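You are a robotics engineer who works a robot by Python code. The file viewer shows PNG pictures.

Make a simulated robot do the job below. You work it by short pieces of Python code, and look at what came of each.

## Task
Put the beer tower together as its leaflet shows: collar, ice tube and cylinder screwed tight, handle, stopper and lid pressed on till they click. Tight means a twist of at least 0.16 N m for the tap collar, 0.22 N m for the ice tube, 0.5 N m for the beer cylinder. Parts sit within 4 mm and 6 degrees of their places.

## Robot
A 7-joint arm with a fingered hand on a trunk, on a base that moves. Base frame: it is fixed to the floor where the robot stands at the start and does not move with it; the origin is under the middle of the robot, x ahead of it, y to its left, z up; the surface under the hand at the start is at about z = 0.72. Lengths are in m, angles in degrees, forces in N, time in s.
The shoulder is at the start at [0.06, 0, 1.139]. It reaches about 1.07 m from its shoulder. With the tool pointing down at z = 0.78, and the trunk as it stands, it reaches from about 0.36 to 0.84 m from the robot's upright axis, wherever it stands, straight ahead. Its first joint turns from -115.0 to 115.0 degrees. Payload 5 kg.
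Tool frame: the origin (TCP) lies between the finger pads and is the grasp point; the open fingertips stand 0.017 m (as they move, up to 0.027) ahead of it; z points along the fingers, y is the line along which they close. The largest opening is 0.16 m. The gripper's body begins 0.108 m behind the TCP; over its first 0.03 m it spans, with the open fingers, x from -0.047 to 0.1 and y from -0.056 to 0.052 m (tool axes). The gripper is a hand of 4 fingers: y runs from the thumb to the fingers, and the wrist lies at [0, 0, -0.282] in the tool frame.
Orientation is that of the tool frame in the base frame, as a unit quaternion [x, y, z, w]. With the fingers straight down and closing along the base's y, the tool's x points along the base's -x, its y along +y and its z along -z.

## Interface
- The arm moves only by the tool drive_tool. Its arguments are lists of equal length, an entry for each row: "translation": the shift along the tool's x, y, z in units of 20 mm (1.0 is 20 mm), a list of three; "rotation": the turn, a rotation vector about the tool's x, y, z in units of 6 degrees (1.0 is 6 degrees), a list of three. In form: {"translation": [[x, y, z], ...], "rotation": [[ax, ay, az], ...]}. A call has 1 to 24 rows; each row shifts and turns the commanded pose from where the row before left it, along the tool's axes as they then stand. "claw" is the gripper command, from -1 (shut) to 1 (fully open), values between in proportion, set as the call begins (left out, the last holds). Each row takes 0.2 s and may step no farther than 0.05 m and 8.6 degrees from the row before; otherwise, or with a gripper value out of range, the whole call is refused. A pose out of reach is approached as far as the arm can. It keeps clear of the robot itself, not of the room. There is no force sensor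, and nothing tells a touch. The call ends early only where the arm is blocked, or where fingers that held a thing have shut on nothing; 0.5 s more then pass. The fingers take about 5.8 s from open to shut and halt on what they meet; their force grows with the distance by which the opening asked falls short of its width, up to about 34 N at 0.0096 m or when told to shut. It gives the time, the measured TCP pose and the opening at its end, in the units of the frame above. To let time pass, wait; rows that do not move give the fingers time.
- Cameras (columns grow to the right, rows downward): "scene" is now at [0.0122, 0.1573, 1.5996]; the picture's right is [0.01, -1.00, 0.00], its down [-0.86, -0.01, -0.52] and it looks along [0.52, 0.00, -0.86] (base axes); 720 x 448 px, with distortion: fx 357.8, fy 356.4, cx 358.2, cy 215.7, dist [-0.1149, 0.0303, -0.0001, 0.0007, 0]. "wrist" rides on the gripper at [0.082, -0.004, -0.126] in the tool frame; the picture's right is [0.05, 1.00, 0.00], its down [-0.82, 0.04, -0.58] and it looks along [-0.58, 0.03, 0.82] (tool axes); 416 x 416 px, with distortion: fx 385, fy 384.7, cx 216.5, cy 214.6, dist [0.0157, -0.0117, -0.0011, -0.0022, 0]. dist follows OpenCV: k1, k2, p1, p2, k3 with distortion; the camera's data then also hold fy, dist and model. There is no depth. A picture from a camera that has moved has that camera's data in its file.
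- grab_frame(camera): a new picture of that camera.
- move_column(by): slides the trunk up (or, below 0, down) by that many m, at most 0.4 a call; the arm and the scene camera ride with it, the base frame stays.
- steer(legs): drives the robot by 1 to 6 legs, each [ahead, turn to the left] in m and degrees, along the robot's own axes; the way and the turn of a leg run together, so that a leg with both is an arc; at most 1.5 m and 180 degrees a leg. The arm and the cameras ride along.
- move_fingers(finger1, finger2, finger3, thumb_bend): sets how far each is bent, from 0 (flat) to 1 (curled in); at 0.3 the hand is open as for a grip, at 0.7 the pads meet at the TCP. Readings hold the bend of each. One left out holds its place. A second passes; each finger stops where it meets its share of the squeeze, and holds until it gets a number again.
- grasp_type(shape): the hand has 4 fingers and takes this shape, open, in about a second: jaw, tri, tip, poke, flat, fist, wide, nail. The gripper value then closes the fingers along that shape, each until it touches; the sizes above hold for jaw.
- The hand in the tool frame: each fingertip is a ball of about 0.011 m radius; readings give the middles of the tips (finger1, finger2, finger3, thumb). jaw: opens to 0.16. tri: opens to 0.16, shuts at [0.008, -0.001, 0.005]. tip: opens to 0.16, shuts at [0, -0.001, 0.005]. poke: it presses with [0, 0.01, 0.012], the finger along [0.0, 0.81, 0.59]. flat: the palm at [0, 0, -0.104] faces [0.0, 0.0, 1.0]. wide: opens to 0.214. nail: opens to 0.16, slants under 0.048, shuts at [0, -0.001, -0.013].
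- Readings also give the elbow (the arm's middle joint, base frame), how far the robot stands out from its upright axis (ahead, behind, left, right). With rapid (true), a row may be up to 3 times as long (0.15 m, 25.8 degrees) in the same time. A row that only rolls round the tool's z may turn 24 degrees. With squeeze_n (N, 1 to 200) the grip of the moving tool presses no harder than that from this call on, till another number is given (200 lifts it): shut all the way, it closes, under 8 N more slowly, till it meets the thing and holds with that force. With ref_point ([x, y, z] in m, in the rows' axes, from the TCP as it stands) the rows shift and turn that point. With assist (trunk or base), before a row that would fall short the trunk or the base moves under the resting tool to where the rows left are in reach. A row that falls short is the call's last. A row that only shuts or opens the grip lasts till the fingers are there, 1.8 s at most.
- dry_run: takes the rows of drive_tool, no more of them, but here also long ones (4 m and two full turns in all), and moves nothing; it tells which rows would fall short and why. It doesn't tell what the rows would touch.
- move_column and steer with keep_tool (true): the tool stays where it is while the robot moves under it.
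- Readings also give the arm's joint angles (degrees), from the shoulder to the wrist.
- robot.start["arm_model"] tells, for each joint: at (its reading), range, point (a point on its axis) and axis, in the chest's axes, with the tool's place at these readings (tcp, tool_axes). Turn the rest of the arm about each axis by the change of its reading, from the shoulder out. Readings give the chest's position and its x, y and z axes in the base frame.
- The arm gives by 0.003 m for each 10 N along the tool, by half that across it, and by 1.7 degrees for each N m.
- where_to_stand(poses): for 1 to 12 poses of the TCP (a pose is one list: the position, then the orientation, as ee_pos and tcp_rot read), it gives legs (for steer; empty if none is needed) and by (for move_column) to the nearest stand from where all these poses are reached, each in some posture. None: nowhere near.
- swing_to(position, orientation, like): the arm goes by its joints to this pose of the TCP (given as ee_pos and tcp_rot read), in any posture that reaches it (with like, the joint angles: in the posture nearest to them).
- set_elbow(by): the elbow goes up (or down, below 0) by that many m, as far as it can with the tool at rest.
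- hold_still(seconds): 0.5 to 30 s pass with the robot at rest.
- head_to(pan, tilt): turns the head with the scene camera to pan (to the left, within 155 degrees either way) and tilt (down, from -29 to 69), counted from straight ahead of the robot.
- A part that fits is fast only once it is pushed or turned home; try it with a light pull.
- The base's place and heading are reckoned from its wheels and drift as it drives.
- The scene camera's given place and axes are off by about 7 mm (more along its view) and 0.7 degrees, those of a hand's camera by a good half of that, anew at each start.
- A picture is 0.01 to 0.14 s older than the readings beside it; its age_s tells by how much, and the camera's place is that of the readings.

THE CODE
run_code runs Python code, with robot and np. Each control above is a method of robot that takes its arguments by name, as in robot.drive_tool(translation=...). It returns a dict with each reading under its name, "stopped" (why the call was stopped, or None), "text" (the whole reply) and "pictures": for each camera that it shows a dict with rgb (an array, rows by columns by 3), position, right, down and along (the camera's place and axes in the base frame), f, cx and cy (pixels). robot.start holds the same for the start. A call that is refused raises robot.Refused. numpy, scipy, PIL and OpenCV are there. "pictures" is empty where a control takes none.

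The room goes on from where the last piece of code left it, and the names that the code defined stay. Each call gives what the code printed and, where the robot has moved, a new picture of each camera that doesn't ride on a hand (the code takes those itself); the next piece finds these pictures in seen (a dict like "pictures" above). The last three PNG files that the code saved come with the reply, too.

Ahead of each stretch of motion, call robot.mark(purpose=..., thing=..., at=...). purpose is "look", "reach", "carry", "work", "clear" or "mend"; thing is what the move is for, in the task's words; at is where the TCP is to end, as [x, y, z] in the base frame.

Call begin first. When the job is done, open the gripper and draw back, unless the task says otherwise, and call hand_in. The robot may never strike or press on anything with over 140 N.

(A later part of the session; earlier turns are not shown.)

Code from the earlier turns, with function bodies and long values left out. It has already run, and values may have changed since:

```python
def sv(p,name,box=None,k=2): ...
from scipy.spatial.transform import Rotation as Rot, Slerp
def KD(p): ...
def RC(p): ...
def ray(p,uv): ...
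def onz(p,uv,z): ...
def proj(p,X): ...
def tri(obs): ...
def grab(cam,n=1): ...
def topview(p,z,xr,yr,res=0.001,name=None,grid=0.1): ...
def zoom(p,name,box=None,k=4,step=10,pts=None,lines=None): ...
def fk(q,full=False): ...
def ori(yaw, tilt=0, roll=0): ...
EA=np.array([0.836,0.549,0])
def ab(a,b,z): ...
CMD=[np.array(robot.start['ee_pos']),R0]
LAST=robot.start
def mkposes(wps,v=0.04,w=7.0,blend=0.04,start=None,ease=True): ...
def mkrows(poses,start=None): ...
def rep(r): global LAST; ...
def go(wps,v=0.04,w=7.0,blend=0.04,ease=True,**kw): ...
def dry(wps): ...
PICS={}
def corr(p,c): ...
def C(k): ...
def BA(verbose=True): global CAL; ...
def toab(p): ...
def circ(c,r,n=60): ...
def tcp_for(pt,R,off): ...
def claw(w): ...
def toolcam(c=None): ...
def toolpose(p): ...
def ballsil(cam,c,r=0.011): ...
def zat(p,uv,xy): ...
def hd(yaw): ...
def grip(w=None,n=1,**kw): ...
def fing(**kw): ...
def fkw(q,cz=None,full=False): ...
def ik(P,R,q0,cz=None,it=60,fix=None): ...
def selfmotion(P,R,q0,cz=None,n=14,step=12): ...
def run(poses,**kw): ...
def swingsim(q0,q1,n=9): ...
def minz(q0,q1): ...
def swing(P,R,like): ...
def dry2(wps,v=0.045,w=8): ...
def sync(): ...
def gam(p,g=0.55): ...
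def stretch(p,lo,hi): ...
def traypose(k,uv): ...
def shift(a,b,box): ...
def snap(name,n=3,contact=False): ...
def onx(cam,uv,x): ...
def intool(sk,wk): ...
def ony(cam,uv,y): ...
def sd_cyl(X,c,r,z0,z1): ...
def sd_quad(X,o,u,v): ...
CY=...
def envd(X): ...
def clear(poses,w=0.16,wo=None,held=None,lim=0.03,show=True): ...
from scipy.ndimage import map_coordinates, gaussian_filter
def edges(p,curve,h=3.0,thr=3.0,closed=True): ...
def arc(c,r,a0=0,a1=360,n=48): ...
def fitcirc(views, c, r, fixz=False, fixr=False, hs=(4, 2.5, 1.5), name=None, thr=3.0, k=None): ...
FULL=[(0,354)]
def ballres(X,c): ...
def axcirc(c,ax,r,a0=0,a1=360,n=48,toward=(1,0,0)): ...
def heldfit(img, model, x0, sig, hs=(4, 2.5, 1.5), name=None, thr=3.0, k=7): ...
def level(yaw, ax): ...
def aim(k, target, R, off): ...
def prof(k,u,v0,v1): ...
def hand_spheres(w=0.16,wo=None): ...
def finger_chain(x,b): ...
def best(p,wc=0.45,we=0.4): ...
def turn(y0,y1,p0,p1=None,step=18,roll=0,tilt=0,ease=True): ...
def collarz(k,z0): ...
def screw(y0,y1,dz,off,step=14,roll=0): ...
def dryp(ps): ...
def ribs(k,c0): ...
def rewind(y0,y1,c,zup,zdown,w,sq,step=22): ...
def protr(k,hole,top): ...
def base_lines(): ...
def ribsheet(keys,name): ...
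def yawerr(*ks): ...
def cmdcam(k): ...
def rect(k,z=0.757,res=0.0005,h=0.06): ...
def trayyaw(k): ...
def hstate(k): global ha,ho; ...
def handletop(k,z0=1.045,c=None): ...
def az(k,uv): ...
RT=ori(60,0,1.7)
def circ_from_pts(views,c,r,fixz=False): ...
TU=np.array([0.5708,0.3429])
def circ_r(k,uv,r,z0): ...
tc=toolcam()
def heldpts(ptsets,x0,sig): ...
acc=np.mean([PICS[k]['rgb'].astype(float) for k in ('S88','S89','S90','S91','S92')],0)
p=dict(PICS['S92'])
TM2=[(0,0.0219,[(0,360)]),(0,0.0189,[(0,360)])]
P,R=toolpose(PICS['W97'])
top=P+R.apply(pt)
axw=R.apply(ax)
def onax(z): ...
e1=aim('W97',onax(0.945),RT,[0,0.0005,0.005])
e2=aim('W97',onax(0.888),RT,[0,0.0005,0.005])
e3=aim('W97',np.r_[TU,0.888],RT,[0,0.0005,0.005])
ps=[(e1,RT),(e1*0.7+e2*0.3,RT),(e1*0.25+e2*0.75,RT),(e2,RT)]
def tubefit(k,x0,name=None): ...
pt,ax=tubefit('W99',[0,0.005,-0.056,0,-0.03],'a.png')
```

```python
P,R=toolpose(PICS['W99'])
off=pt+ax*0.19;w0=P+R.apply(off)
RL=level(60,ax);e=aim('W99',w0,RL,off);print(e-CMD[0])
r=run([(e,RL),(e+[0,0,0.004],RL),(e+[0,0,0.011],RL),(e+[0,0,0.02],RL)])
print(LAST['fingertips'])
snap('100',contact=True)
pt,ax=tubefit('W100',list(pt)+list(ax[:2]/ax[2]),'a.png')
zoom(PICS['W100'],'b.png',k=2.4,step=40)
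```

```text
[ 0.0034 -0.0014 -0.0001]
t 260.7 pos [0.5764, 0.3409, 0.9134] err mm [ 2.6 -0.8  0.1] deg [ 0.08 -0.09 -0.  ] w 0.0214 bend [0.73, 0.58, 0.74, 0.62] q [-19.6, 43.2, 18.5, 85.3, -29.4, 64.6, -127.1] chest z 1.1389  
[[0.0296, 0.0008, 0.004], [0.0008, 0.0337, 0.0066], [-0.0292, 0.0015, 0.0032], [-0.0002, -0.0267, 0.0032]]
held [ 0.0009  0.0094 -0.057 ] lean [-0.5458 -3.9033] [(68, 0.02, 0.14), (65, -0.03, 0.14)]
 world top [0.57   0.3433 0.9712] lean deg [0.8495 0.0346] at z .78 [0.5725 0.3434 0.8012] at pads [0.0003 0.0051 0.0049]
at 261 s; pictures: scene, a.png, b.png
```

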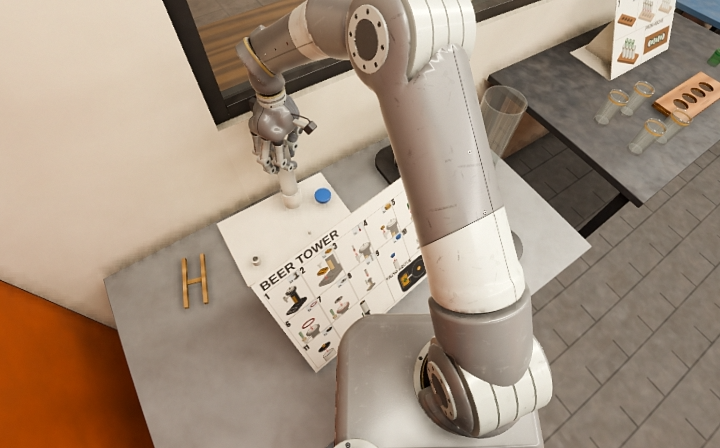

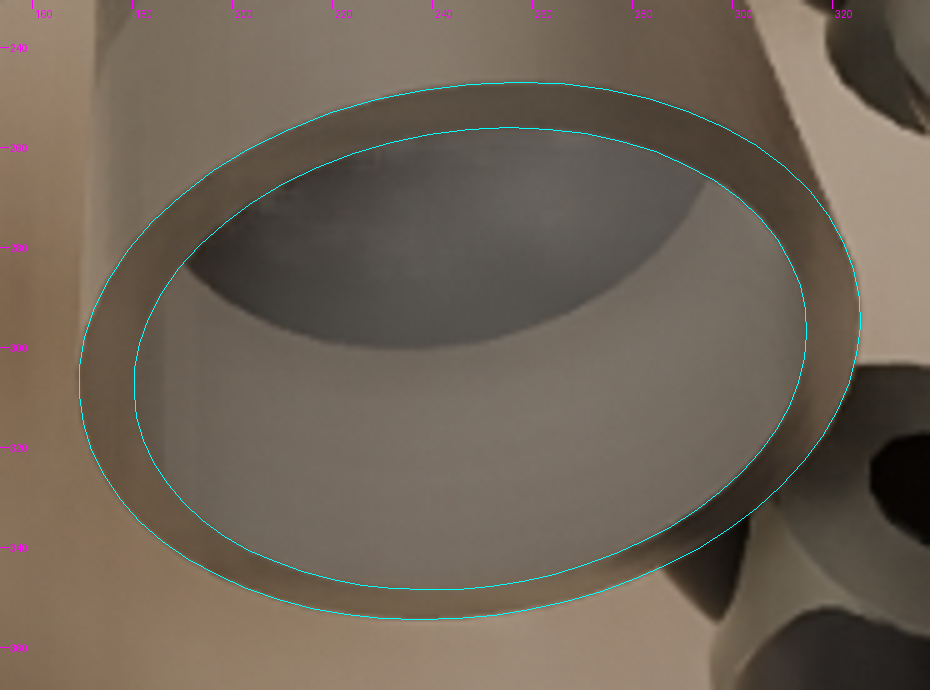

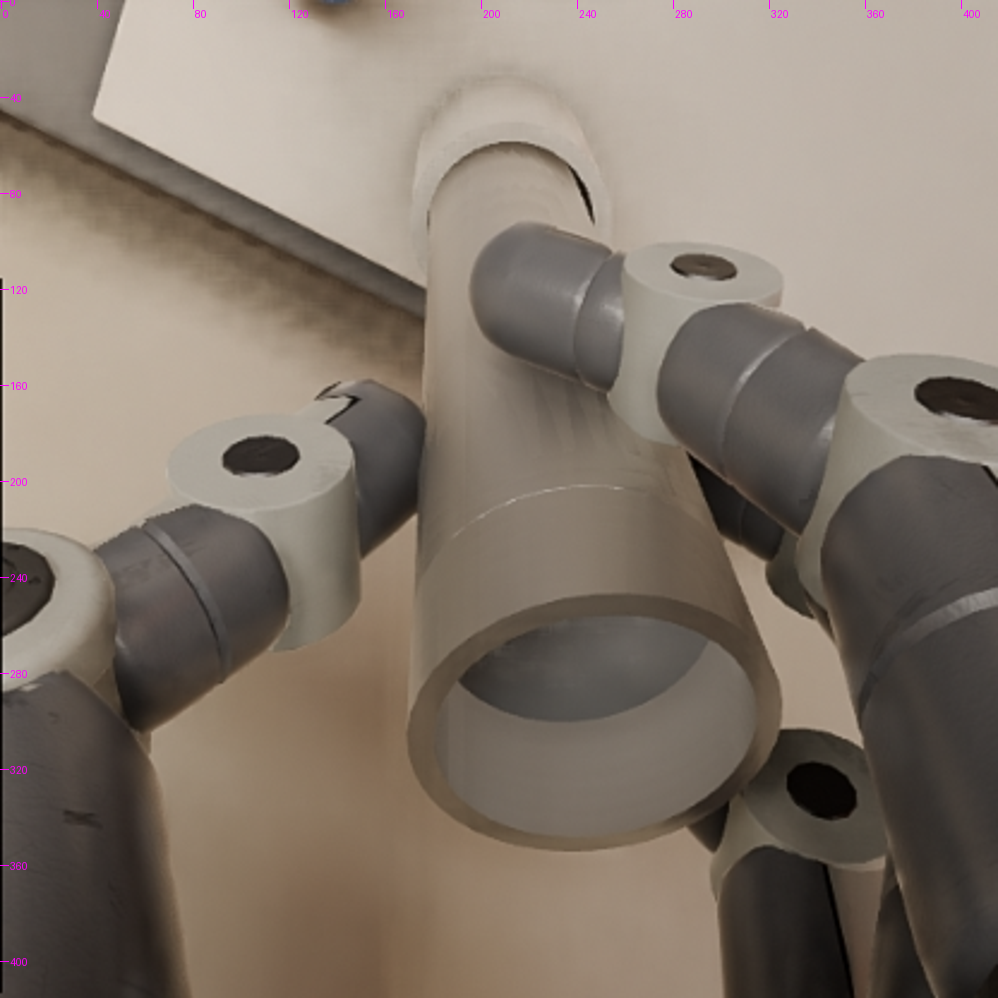

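```python
P,R=toolpose(PICS['W100'])
off=pt+ax*0.21
RL=level(60,ax);e=aim('W100',np.r_[TU,(P+R.apply(off))[2]],RL,off);print(e-CMD[0])
r=run([(e+[0,0,0.008],RL),(e+[0,0,0.02],RL),(e+[0,0,0.034],RL),(e+[-0.003,-0.002,0.05],RL),(e+[-0.012,-0.008,0.062],RL),(e+[-0.016,-0.012,0.066],RL)])
print(LAST['fingertips'])
snap('101')
pt,ax=tubefit('W101',list(pt)+list(ax[:2]/ax[2]))
P,R=toolpose(PICS['W101'])
zoom(PICS['W101'],'b.png',k=2.4,step=40,lines=[proj(tc,axcirc(pt+ax*s,ax,0.0219,0,360,60)) for s in (0,0.22)])
zoom(PICS['S101'],'a.png',box=(230,110,330,220),k=8,step=10,lines=[proj(C('S101'),arc(P+R.apply(pt+ax*0.22),0.022))])
for k in ('W10','W11'):
    c=C(k);d=ray(c,(208,415))[0];o=np.array(c['position']);print(k,o,o+d*(0.78-o@EA)/(d@EA))
```

```text
[-0.0005 -0.0006 -0.    ]
t 262.4 pos [0.56, 0.3284, 0.9805] err mm [ 2.6 -0.7  1.3] deg [ 0.13 -0.48 -0.01] w 0.0205 bend [0.73, 0.58, 0.73, 0.62] q [-17.9, 36.0, 20.0, 87.3, -29.4, 71.1, -130.3] chest z 1.1389  
[[0.0296, 0.0008, 0.004], [0.0008, 0.0337, 0.0066], [-0.0297, 0.0016, 0.0048], [-0.0002, -0.0267, 0.0032]]
held [ 0.0008  0.0099 -0.0569] lean [-0.3873 -4.2474] [(68, 0.05, 0.16), (70, -0.04, 0.12)]
 world top [0.5534 0.3314 1.0368] lean deg [ 0.5828 -0.2621] at z .78 [0.5551 0.3307 0.8668] at pads [0.0004 0.0053 0.0048]
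W10 [ 0.4287 -0.194   1.1087] [0.8676 0.0995 1.1625]
W11 [ 0.4299 -0.1743  1.1248] [ 0.9466 -0.0206  1.1349]
at 262 s; pictures: scene, b.png, a.png
```

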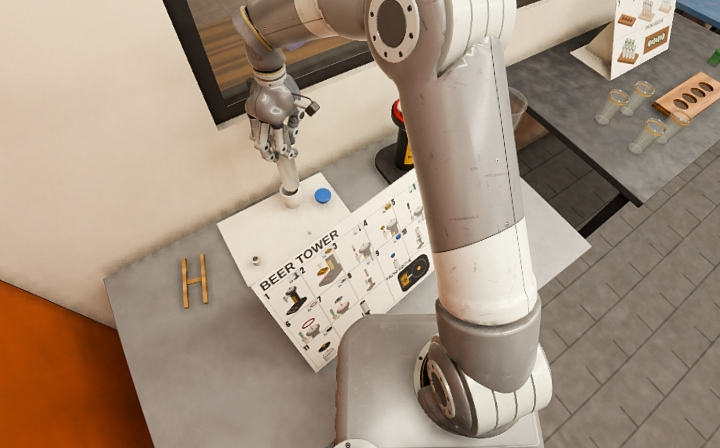

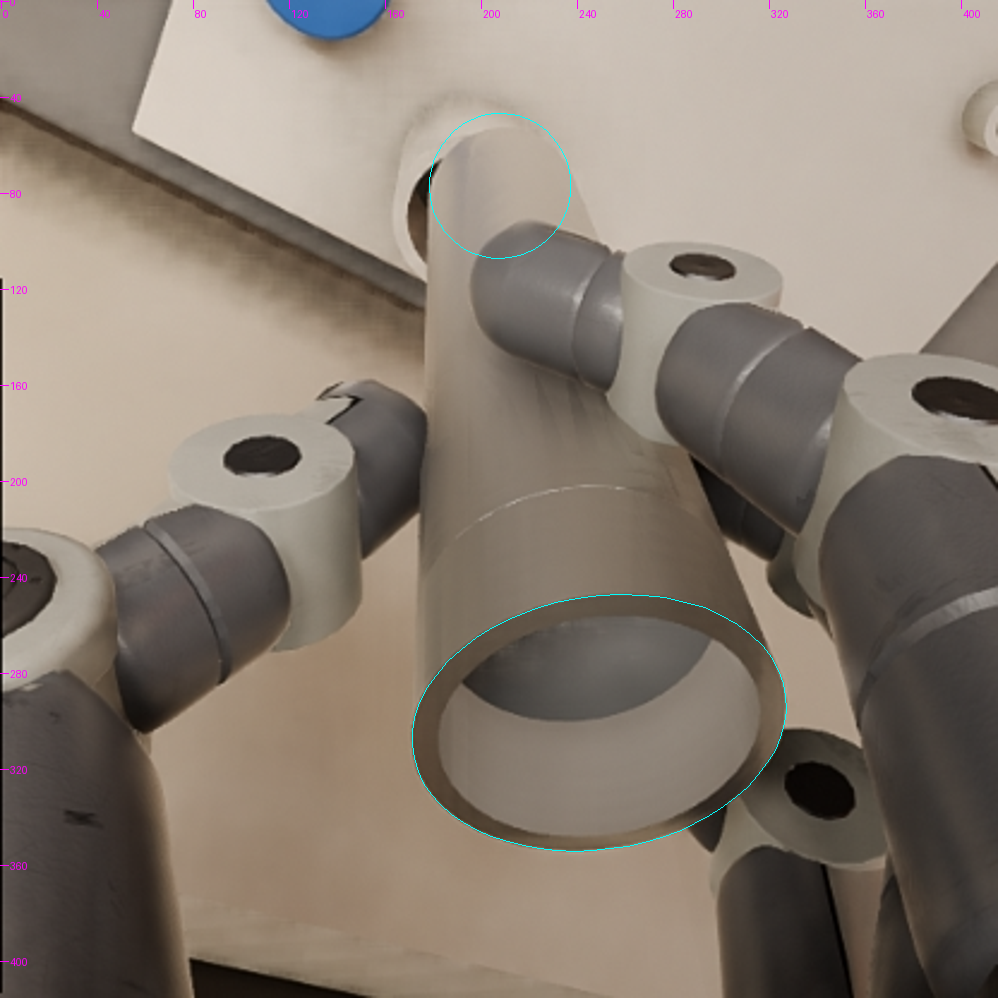

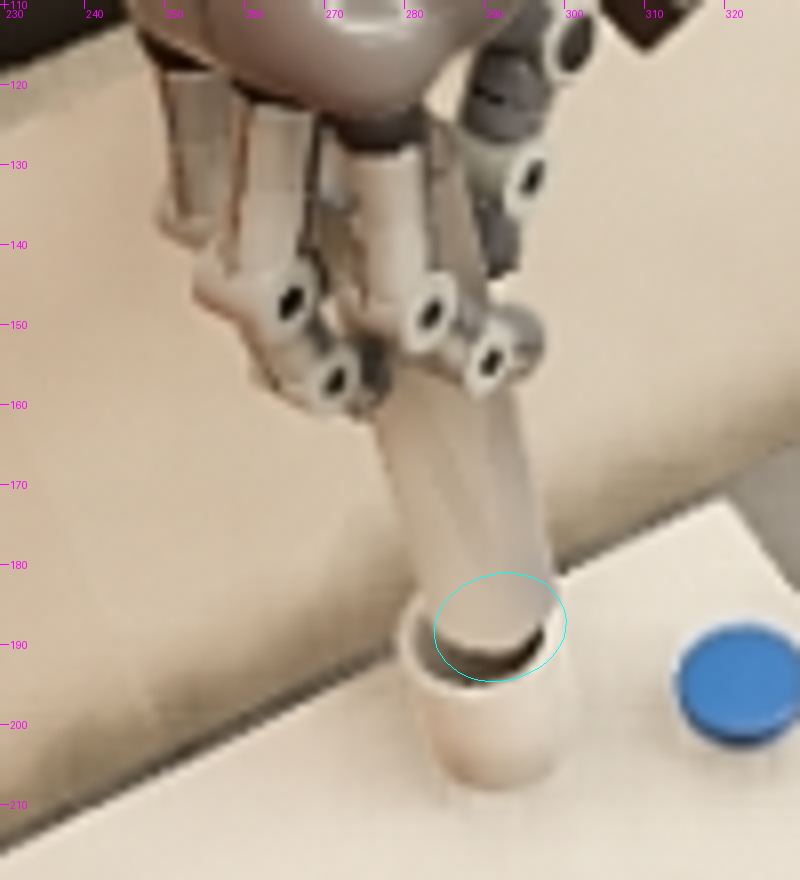

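```python
z0=LAST['chest position'][2]
r=robot.move_column(by=0.235)
CMD[0]=CMD[0]+[0,0,r['chest position'][2]-z0]
rep(r);print(r['text'])
snap('102')
pt,ax=tubefit('W102',list(pt)+list(ax[:2]/ax[2]))
P,R=toolpose(PICS['W102'])
zoom(PICS['W102'],'b.png',k=2.4,step=40,lines=[proj(tc,axcirc(pt+ax*s,ax,0.0219,0,360,60)) for s in (0,0.2)])
zoom(PICS['S102'],'a.png',box=(230,110,330,220),k=8,step=10,lines=[proj(C('S102'),arc(P+R.apply(pt+ax*0.2),0.022))])
```

```text
t 265.9 pos [0.5596, 0.329, 1.2144] err mm [ 2.2 -0.1  1.8] deg [-0.03 -0.43 -0.  ] w 0.0204 bend [0.73, 0.58, 0.73, 0.62] q [-18.6, 35.9, 19.0, 87.2, -28.8, 71.3, -130.8] chest z 1.3723  
time: 265.9
ee_pos: [0.5596, 0.329, 1.2144]
tcp_rot: [-0.5, 0.866, 0.025, -0.018]
gripper_width: 0.0204
shape: jaw
bend: [0.73, 0.58, 0.73, 0.62]
fingertips: [[0.0302, 0.0018, 0.0054], [0.0006, 0.0349, 0.0066], [-0.0302, 0.0034, 0.0037], [-0.0002, -0.0267, 0.0032]]
joint angles: [-18.6, 35.9, 19.0, 87.2, -28.8, 71.3, -130.8]
elbow: [0.2988, 0.0922, 1.6646]
trunk travel left (down, up): [-0.983, 0.007]
robot x, y, heading: [0.0002, 0.0005, -0.2]
stands out: [0.64, 0.302, 0.394, 0.345]
chest position: [-0.0003, -0.0003, 1.3723]
chest axes: [[1.0, 0.0, -0.0003], [0.0, 1.0, -0.0003], [0.0003, 0.0003, 1.0]]
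head pan, tilt: [0.5, 58.8]
held [ 0.0011  0.0103 -0.0571] lean [-0.6963 -4.0628] [(65, 0.04, 0.13), (62, -0.02, 0.12)]
 world top [0.5529 0.3317 1.2711] lean deg [0.5624 0.0702] at z .78 [0.5545 0.3319 1.1011] at pads [0.0003 0.0059 0.0048]
at 266 s; pictures: scene, b.png, a.png
```

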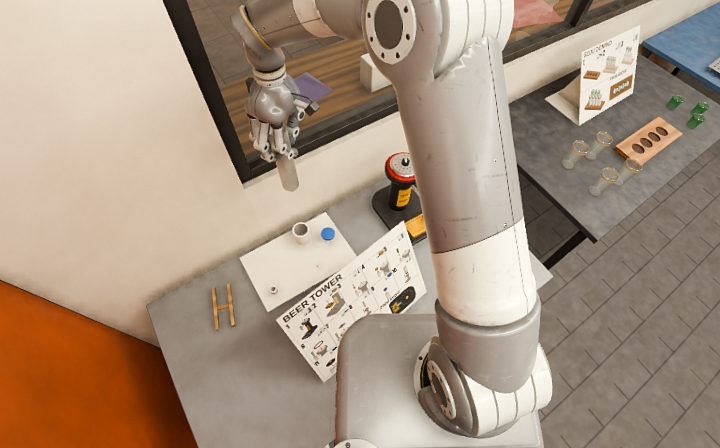

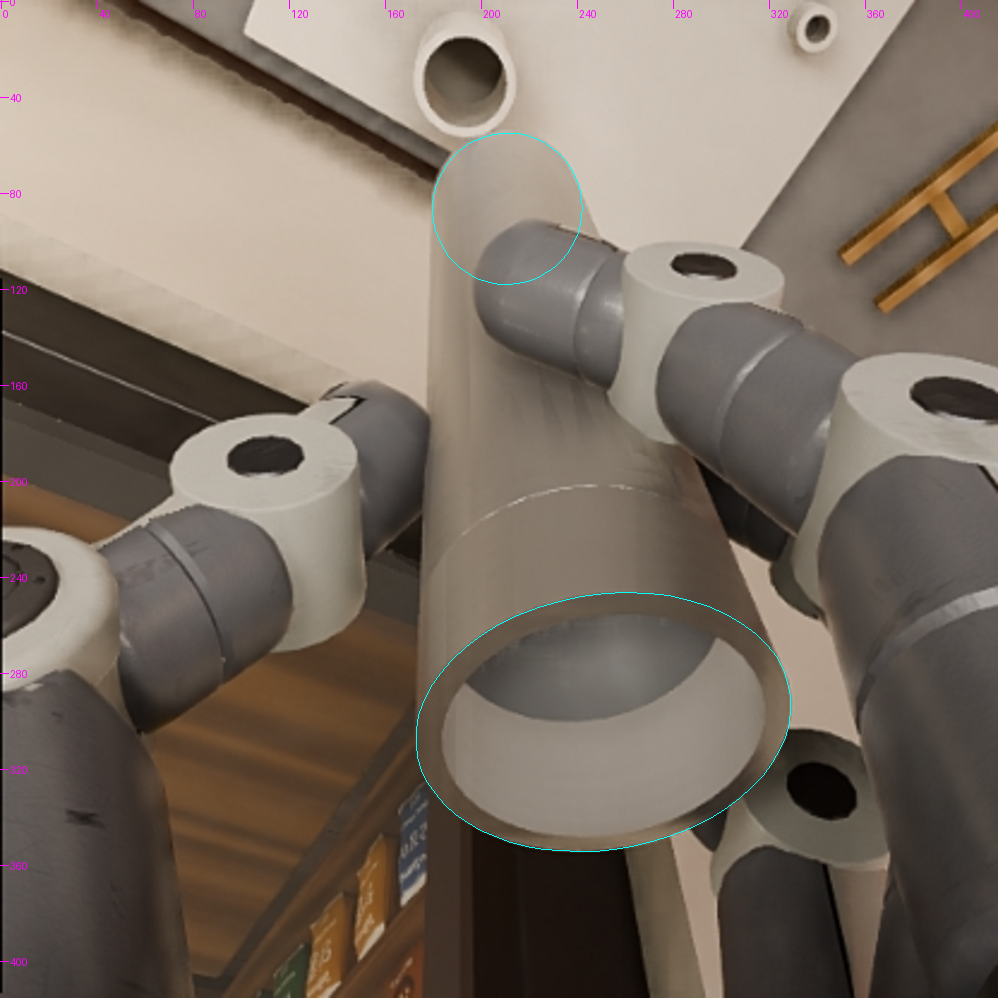

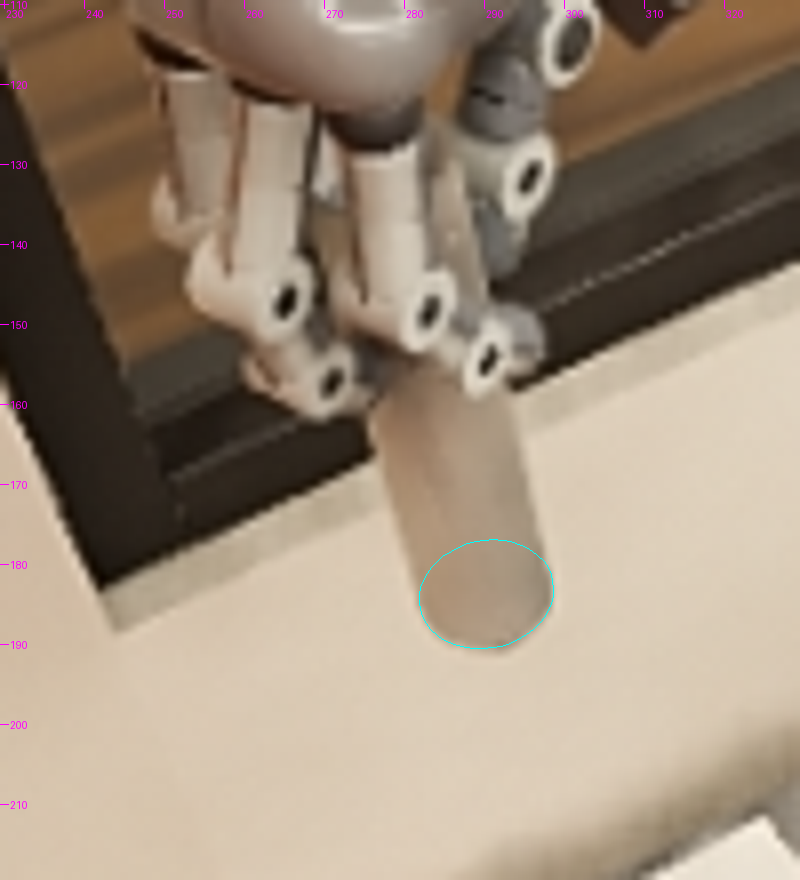

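```python
CY.pop('tube',None)
TM3=TM2+[(0.2,0.0219,[(-85,85)])]
pt,ax=heldfit(PICS['W102'],TM3,list(pt)+list(ax[:2]/ax[2]),[.01,.01,.01,.3,.3],hs=(2,1.5,1.2),thr=1.5)
RL=level(58,ax);off=pt+ax*0.221
e=aim('W102',[0.7143,0.0093,1.004],RL,off)
wps=[(e+[-0.01,0.02,0.035],RL),(e,RL)]
ok=dry2(wps);ps=mkposes(wps,0.03,6,0.03)
d=clear(ps,[.73,.58,.73,.62],held=[np.r_[pt+ax*s,0.022] for s in np.arange(0,0.21,0.02)])
if ok:
    r=run(ps);snap('103')
    pt,ax=tubefit('W103',list(pt)+list(ax[:2]/ax[2]))
    pt,ax=heldfit(PICS['W103'],TM3,list(pt)+list(ax[:2]/ax[2]),[.01,.01,.01,.3,.3],hs=(2,1.5,1.2),thr=1.5)
    P,R=toolpose(PICS['W103']);print('foot',P+R.apply(pt+ax*0.221))
    zoom(PICS['W103'],'b.png',box=(120,0,300,150),k=5.5,step=20,lines=[proj(tc,axcirc(pt+ax*s,ax,0.0219,0,360,60)) for s in (0,0.2)]+[proj(C('W103'),arc([0.7143,0.0093,0.961],0.044))])
    zoom(PICS['S103'],'a.png',box=(370,100,440,200),k=10,step=10,lines=[proj(C('S103'),arc(P+R.apply(pt+ax*0.2),0.022)),proj(C('S103'),arc([0.7143,0.0093,0.945],0.0618))])
```

```text
held [ 0.0012  0.0103 -0.0572] lean [-0.5424 -4.1769] [(65, 0.05, 0.13), (67, -0.05, 0.13), (28, -0.04, 0.14)]
9 rows: every row is in reach
fingertips at the last pose, as now bent (base frame): [[0.702, -0.018, 1.163], [0.69, 0.025, 1.163], [0.734, 0.033, 1.164], [0.741, -0.007, 1.163]]
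clear: {'stud': (14, 14, [-1, -4, 142]), 'hub': (27, 14, [-1, -4, 142])}
t 269.3 pos [0.7194, 0.0063, 1.1667] err mm [ 2.2 -0.3  0.3] deg [ 0.1  -0.32  0.2 ] w 0.019 bend [0.73, 0.58, 0.73, 0.62] q [8.8, 48.6, 14.5, 71.1, -31.4, 76.8, -164.0] chest z 1.3723  
held [ 0.0009  0.0107 -0.0571] lean [-0.478  -4.2214] [(61, 0.05, 0.15), (69, -0.02, 0.09)]
 world top [0.7127 0.0094 1.2243] lean deg [0.2691 0.0414] at z .78 [0.7135 0.0096 1.0543] at pads [0.0004 0.0061 0.0048]
held [ 0.001   0.0107 -0.0572] lean [-0.371  -4.2883] [(63, 0.05, 0.16), (71, -0.02, 0.11), (27, -0.0, 0.15)]
foot [0.7137 0.009  1.0034]
at 269 s; pictures: scene, b.png, a.png
```

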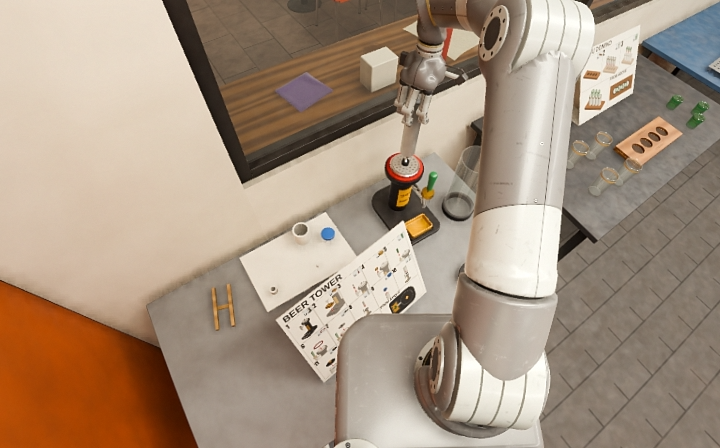

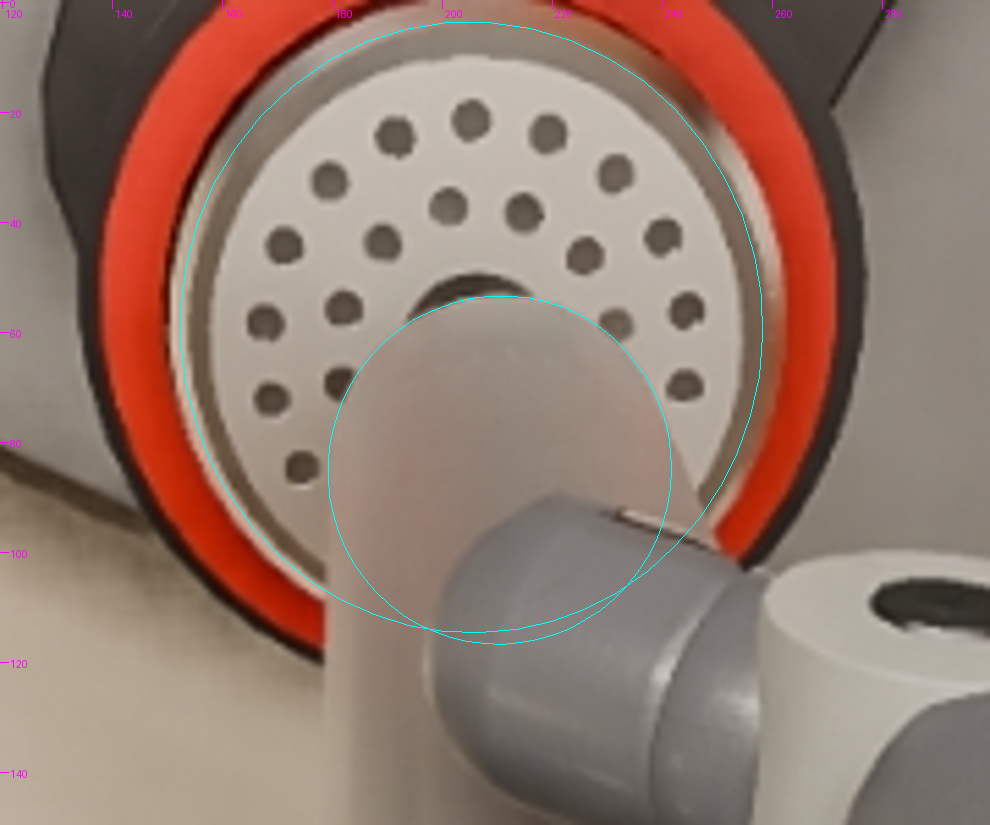

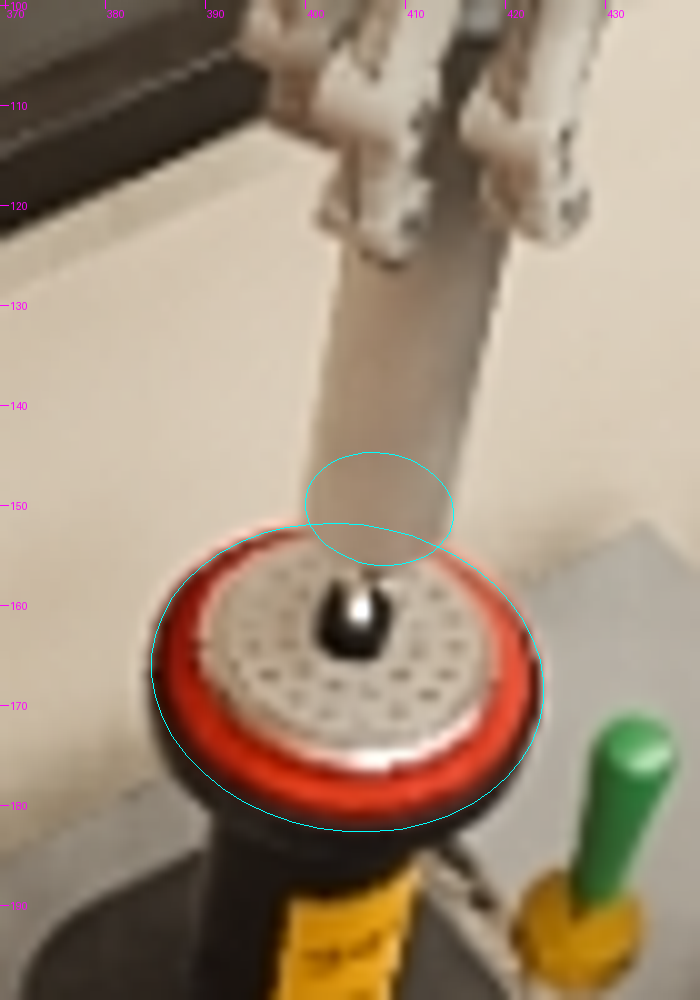

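```python
def towerfit(k,c=(0.7136,0.0097),arcs=[(-110,110)]):
    a=fitcirc([(k,arcs)],np.r_[c,0.963],0.0402,fixz=True,hs=(2,1.5,1))
    b=fitcirc([(k,arcs)],np.r_[a[:2],0.961],0.0442,fixz=True,hs=(1.2,1,1))
    c_=fitcirc([(k,[(-120,-70),(70,110)])],np.r_[a[:2],0.945],0.0618,fixz=True,hs=(1.5,1,1))
    return a,b,c_
_=towerfit('W103')
_=towerfit('W92',(0.7143,0.0096),FULL)
```

```text
circle [0.7139 0.0097 0.963  0.0401] n [36] med 0.13
circle [0.7135 0.01   0.961  0.044 ] n [27] med 0.17
circle [0.7135 0.0099 0.945  0.0619] n [13] med 0.1
circle [0.714  0.0096 0.963  0.0402] n [53] med 0.13
circle [0.7136 0.01   0.961  0.044 ] n [57] med 0.1
circle [0.7135 0.0099 0.945  0.062 ] n [14] med 0.09
at 269 s; pictures: none, as the robot has not moved
```

```python
AXW=np.array([0.7136,0.0099])
RL=level(58,ax);off=pt+ax*0.221
e=aim('W103',np.r_[AXW,0.990],RL,off)
def tubestate(k,name=None):
    global pt,ax
    try: pt,ax=heldfit(PICS[k],TM3,list(pt)+list(ax[:2]/ax[2]),[.01,.01,.01,.3,.3],hs=(3,2,1.5,1.2),thr=1.5,name=name,k=3)
    except Exception as ex: print(ex)
    P,R=toolpose(PICS[k]);print(' foot',P+R.apply(pt+ax*0.221),'top',P+R.apply(pt),'lean',np.degrees(R.apply(ax)[:2]))
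r=run([(e+[0,0,0.007],RL),(e+[0,0,0.002],RL),(e,RL)])
snap('104');tubestate('W104');_=towerfit('W104')
```

```text
t 270.3 pos [0.7191, 0.0063, 1.154] err mm [ 2.  -0.7  1.1] deg [-0.15 -0.47  0.05] w 0.019 bend [0.73, 0.58, 0.73, 0.62] q [8.7, 49.5, 14.5, 71.5, -31.2, 75.2, -163.2] chest z 1.3723  
held [ 0.0011  0.0107 -0.0572] lean [-0.3932 -4.2741] [(62, 0.03, 0.14), (72, -0.02, 0.12), (31, -0.01, 0.14)]
 foot [0.7141 0.0094 0.9903] top [0.7131 0.0096 1.2113] lean [ 0.271  -0.0407]
circle [0.7136 0.0084 0.963  0.0399] n [36] med 0.09
circle [0.713  0.0087 0.961  0.0437] n [32] med 0.13
circle [0.713  0.0088 0.945  0.0617] n [14] med 0.14
at 270 s; pictures: scene
```

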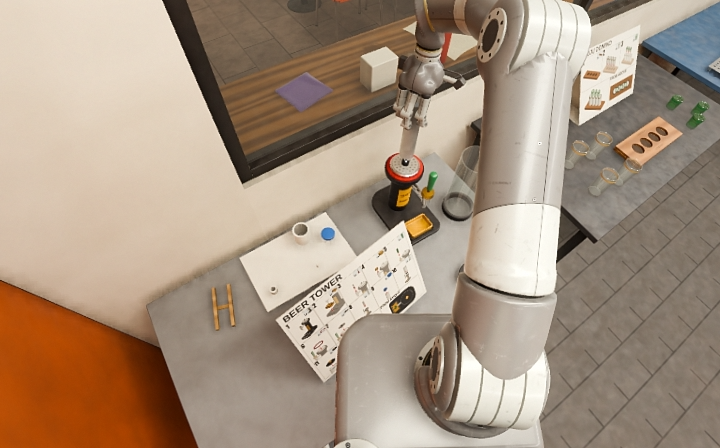

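```python
e=CMD[0]+[-0.0008,-0.0003,0]
r=run([(e+[0,0,-d],RL) for d in (0.0015,0.004,0.0065,0.0085)])
snap('105',contact=True);tubestate('W105');_=towerfit('W105')
zoom(PICS['S105'],'a.png',box=(370,100,440,200),k=10,step=10)
```

```text
t 271.3 pos [0.7187, 0.0062, 1.1469] err mm [ 2.4 -0.5  2.5] deg [-0.15 -0.47  0.05] w 0.019 bend [0.73, 0.58, 0.73, 0.62] q [8.8, 49.9, 14.6, 72.1, -31.0, 74.0, -162.7] chest z 1.3723  
held [ 0.001   0.0107 -0.0572] lean [-0.3648 -4.2727] [(65, 0.05, 0.13), (70, -0.03, 0.13), (27, 0.01, 0.17)]
 foot [0.7134 0.0081 0.9832] top [0.7123 0.0085 1.2042] lean [ 0.278  -0.1034]
circle [0.7144 0.0086 0.963  0.0401] n [36] med 0.17
circle [0.7139 0.009  0.961  0.044 ] n [32] med 0.11
circle [0.714  0.0088 0.945  0.0621] n [14] med 0.12
at 271 s; pictures: scene, a.png
```

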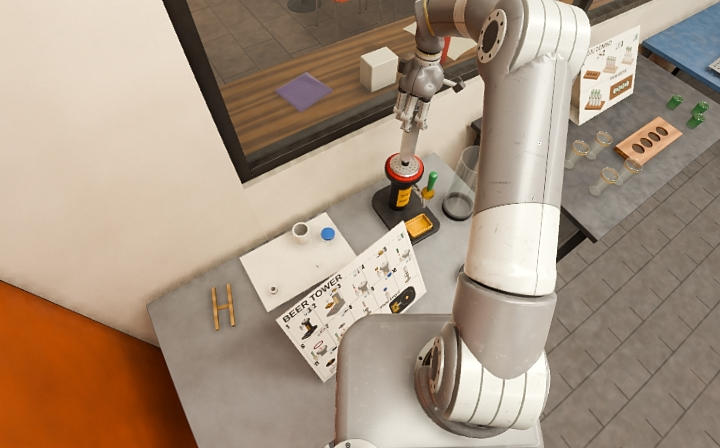

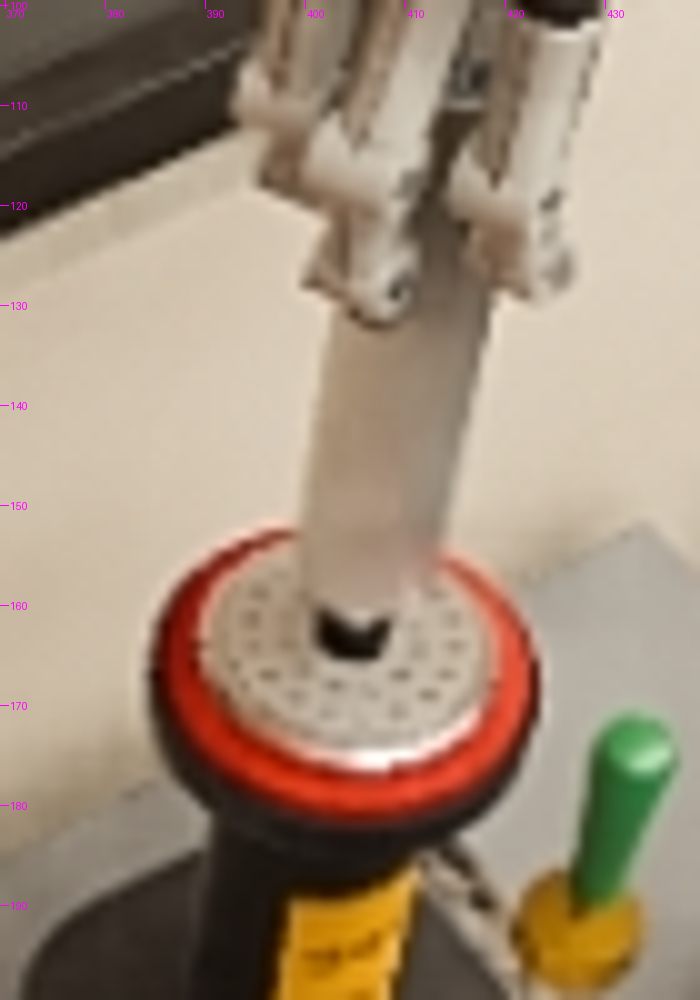

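```python
e=CMD[0]+[0.0004,0.0005,0]
r=run([(e+[0,0,-d],RL) for d in (0.0015,0.003)])
snap('106',contact=True);tubestate('W106');_=towerfit('W106')
for a,b in (('103','104'),('104','105'),('105','106')):
    print(a,b,shift(PICS['S'+a],PICS['S'+b],(398,55,440,120)),PICS['W'+b]['cmd'][0]-PICS['W'+a]['cmd'][0],fkw(PICS['W'+b]['read']['joint angles'])[0]-fkw(PICS['W'+a]['read']['joint angles'])[0])
```

```text
t 272.0 pos [0.7206, 0.0056, 1.1429] err mm [ 3.9 -1.6  1.5] deg [-0.11 -0.32  0.05] w 0.019 bend [0.73, 0.58, 0.73, 0.62] q [8.8, 50.3, 14.5, 71.9, -31.0, 73.8, -162.7] chest z 1.3723  
held [ 0.0011  0.0107 -0.0572] lean [-0.3885 -4.2753] [(64, 0.04, 0.12), (72, -0.02, 0.15), (27, 0.01, 0.15)]
 foot [0.7156 0.0078 0.9801] top [0.7142 0.0083 1.2011] lean [ 0.3677 -0.1262]
circle [0.7187 0.0131 0.963  0.0452] n [11] med 0.19
circle [0.7189 0.0129 0.961  0.0442] n [6] med 0.1
circle [0.7208 0.0151 0.945  0.0617] n [2] med 0.0
103 104 (array([-1.42,  3.64], dtype=float32), 0.936) [-0.0001  0.0003 -0.0134] [ 0.0001  0.0011 -0.013 ]
104 105 (array([-0.21,  3.34], dtype=float32), 0.934) [-0.0008 -0.0003 -0.0085] [-0.0013  0.0003 -0.0082]
105 106 (array([-0.05,  0.68], dtype=float32), 0.982) [ 0.0004  0.0005 -0.003 ] [ 0.0008 -0.0012 -0.0036]
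at 272 s; pictures: scene
```

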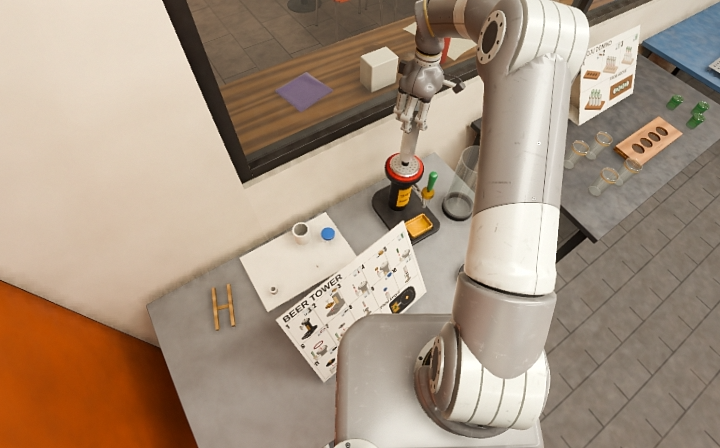

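```python
def towerfit2(k):
    P,R=toolpose(PICS[k]);f=P+R.apply(pt+ax*0.221);return towerfit(k,f[:2])
_=towerfit2('W106')
e=CMD[0].copy()
r=run([(e+[0,0,-d],RL) for d in (0.0013,0.0025)])
snap('107',contact=True);tubestate('W107');_=towerfit2('W107')
for a,b in (('106','107'),):
    print(a,b,shift(PICS['S'+a],PICS['S'+b],(398,55,440,120)),shift(PICS['W'+a],PICS['W'+b],(140,0,280,45)),shift(PICS['W105'],PICS['W106'],(140,0,280,45)),shift(PICS['W104'],PICS['W105'],(140,0,280,45)))
```

```text
circle [0.7162 0.0085 0.963  0.0401] n [35] med 0.1
circle [0.7157 0.0089 0.961  0.044 ] n [31] med 0.11
circle [0.7157 0.0088 0.945  0.062 ] n [14] med 0.03
t 272.8 pos [0.7189, 0.0052, 1.1426] err mm [ 2.2 -2.   3.7] deg [-0.11 -0.32  0.05] w 0.0189 bend [0.73, 0.58, 0.73, 0.62] q [8.8, 50.5, 14.5, 71.7, -31.0, 73.9, -162.7] chest z 1.3723  
held [ 0.0008  0.0104 -0.0572] lean [-0.1333 -4.0333] [(64, 0.02, 0.11), (71, -0.06, 0.12), (28, 0.03, 0.12)]
 foot [0.7131 0.0081 0.9796] top [0.7132 0.0083 1.2006] lean [-0.0259 -0.052 ]
circle [0.714  0.0089 0.963  0.0402] n [35] med 0.15
circle [0.7136 0.0094 0.961  0.0441] n [29] med 0.1
circle [0.7137 0.0094 0.945  0.0621] n [13] med 0.07
106 107 (array([-0.28,  0.24], dtype=float32), 0.982) (array([ 0.48, -0.6 ], dtype=float32), 0.988) (array([0.87, 0.56], dtype=float32), 0.99) (array([-0.53,  4.05], dtype=float32), 0.966)
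at 273 s; pictures: scene
```

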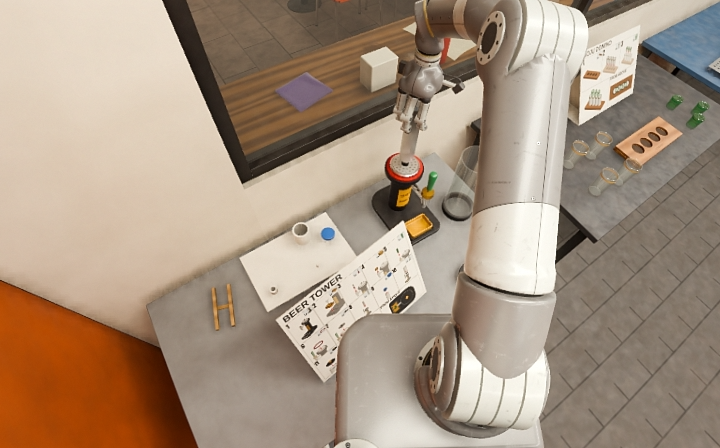

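```python
h=fitcirc([('W102',FULL)],np.r_[TU,0.779],0.0235,fixz=True,hs=(3,2,1.5))
zoom(PICS['W102'],'a.png',box=(165,0,225,65),k=14,step=10,lines=[proj(C('W102'),arc(np.r_[h[:2],z],h[3])) for z in (0.728,)])
def spin(y0,y1,c,dz,off,axt,step=8.4):
    n=int(np.ceil(abs(y1-y0)/step-1.2));wt=np.r_[.6,np.ones(max(n,0)),.6];out=[]
    for t in np.cumsum(wt)/wt.sum():
        Rr=level(y0+(y1-y0)*t,axt);out.append((np.array(c)+[0,0,dz*t]-Rr.apply(off),Rr))
    return out
axc=RL.inv().apply([0,0,-1]);offp=pt+ax*0.062;cc=CMD[0]+RL.apply(offp);print(axc,ax,offp,cc)
ps=spin(58,-270,cc,-0.001,offp,axc);print(len(ps))
T,A=mkrows(ps[1::2]);print(robot.dry_run(translation=T,rotation=A)['text'])
d=clear(ps,[.73,.58,.73,.62],lim=0.06)
```

```text
circle [0.5721 0.3447 0.779  0.0232] n [59] med 0.09
[-0.0065 -0.0748  0.9972] [-0.0023 -0.0703  0.9975] [0.0007 0.006  0.0046] [0.7109 0.0099 1.1348]
40
every row is in reach
fingertips at the last pose, as now bent (base frame): [[0.717, -0.02, 1.133], [0.684, 0.01, 1.135], [0.717, 0.04, 1.133], [0.744, 0.01, 1.134]]
clear: {'wall': (48, 26, [85, -4, -133])}
at 273 s; pictures: scene, a.png
```

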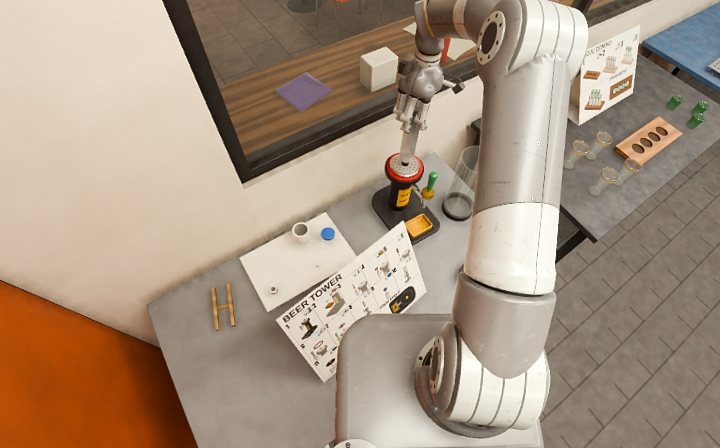

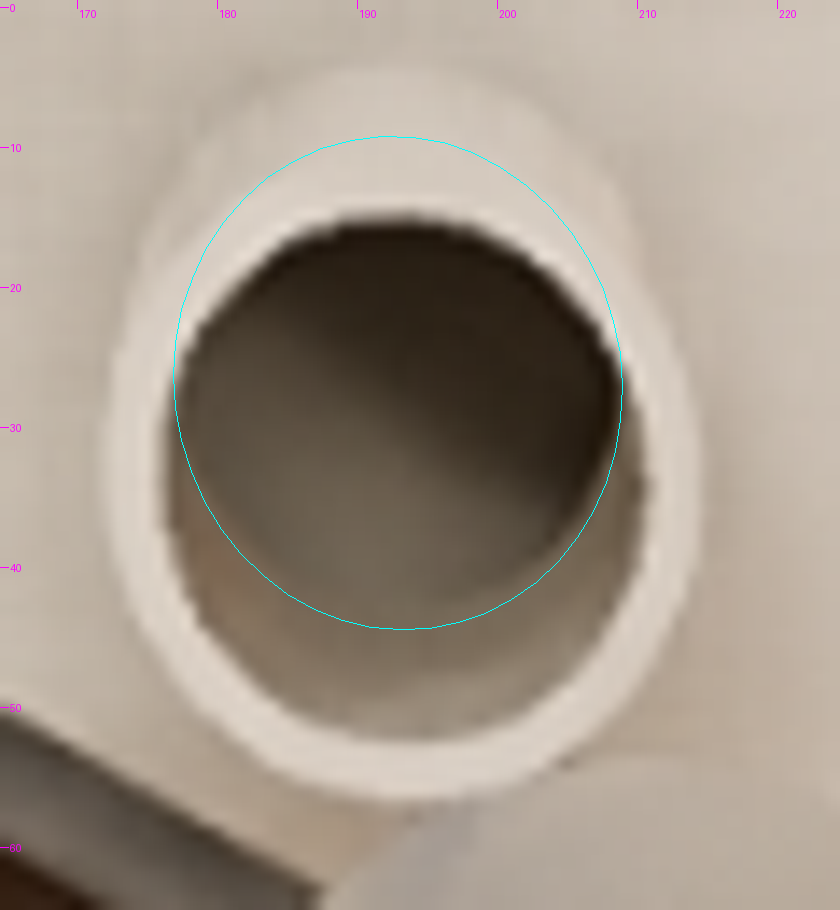

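```python
robot.mark(purpose='work',thing='ice tube',at=ps[-1][0].tolist())
r=run(ps[:20])
snap('108',contact=True);tubestate('W108')
err=np.degrees((Rot.from_quat(LAST['tcp_rot'])*CMD[1].inv()).as_rotvec())
if abs(err[2])<0.5:
    r=run(ps[20:])
    snap('109',contact=True);tubestate('W109');_=towerfit2('W109')
    zoom(PICS['W109'],'b.png',k=2.4,step=40)
    print(shift(PICS['S107'],PICS['S109'],(370,185,445,240)))
```

```text
t 277.2 pos [0.7079, 0.0104, 1.1409] err mm [ 3.3 -0.6  2.5] deg [-0.01  0.   -0.19] w 0.019 bend [0.73, 0.58, 0.72, 0.63] q [-17.9, 45.1, -24.5, 85.0, 5.5, 58.6, -12.3] chest z 1.373  
held [ 0.0008  0.0114 -0.0572] lean [-0.1143 -4.3703] [(67, 0.17, 0.18), (66, -0.26, 0.28), (27, -0.03, 0.2)]
 foot [0.7149 0.0093 0.9777] top [0.7149 0.0087 1.1987] lean [-0.0041  0.1479]
t 281.7 pos [0.7217, 0.0096, 1.1402] err mm [ 4.4 -1.   2.3] deg [ 0.15 -0.48  0.48] w 0.0192 bend [0.73, 0.58, 0.73, 0.63] q [-32.8, 67.7, -64.1, 71.0, 29.3, 93.6, 123.1] chest z 1.3742  
held [ 0.0007  0.0108 -0.0571] lean [ 0.011  -3.9062] [(69, 0.03, 0.12), (68, -0.02, 0.1), (24, 0.04, 0.21)]
 foot [0.7142 0.0072 0.9776] top [0.714  0.0085 1.1986] lean [ 0.0376 -0.3255]
circle [0.7147 0.0079 0.963  0.0401] n [35] med 0.14
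circle [0.7141 0.0083 0.961  0.044 ] n [32] med 0.12
circle [0.7141 0.0082 0.945  0.0619] n [11] med 0.08
(array([-14.58,   6.52], dtype=float32), 0.526)
at 282 s; pictures: scene, b.png
```

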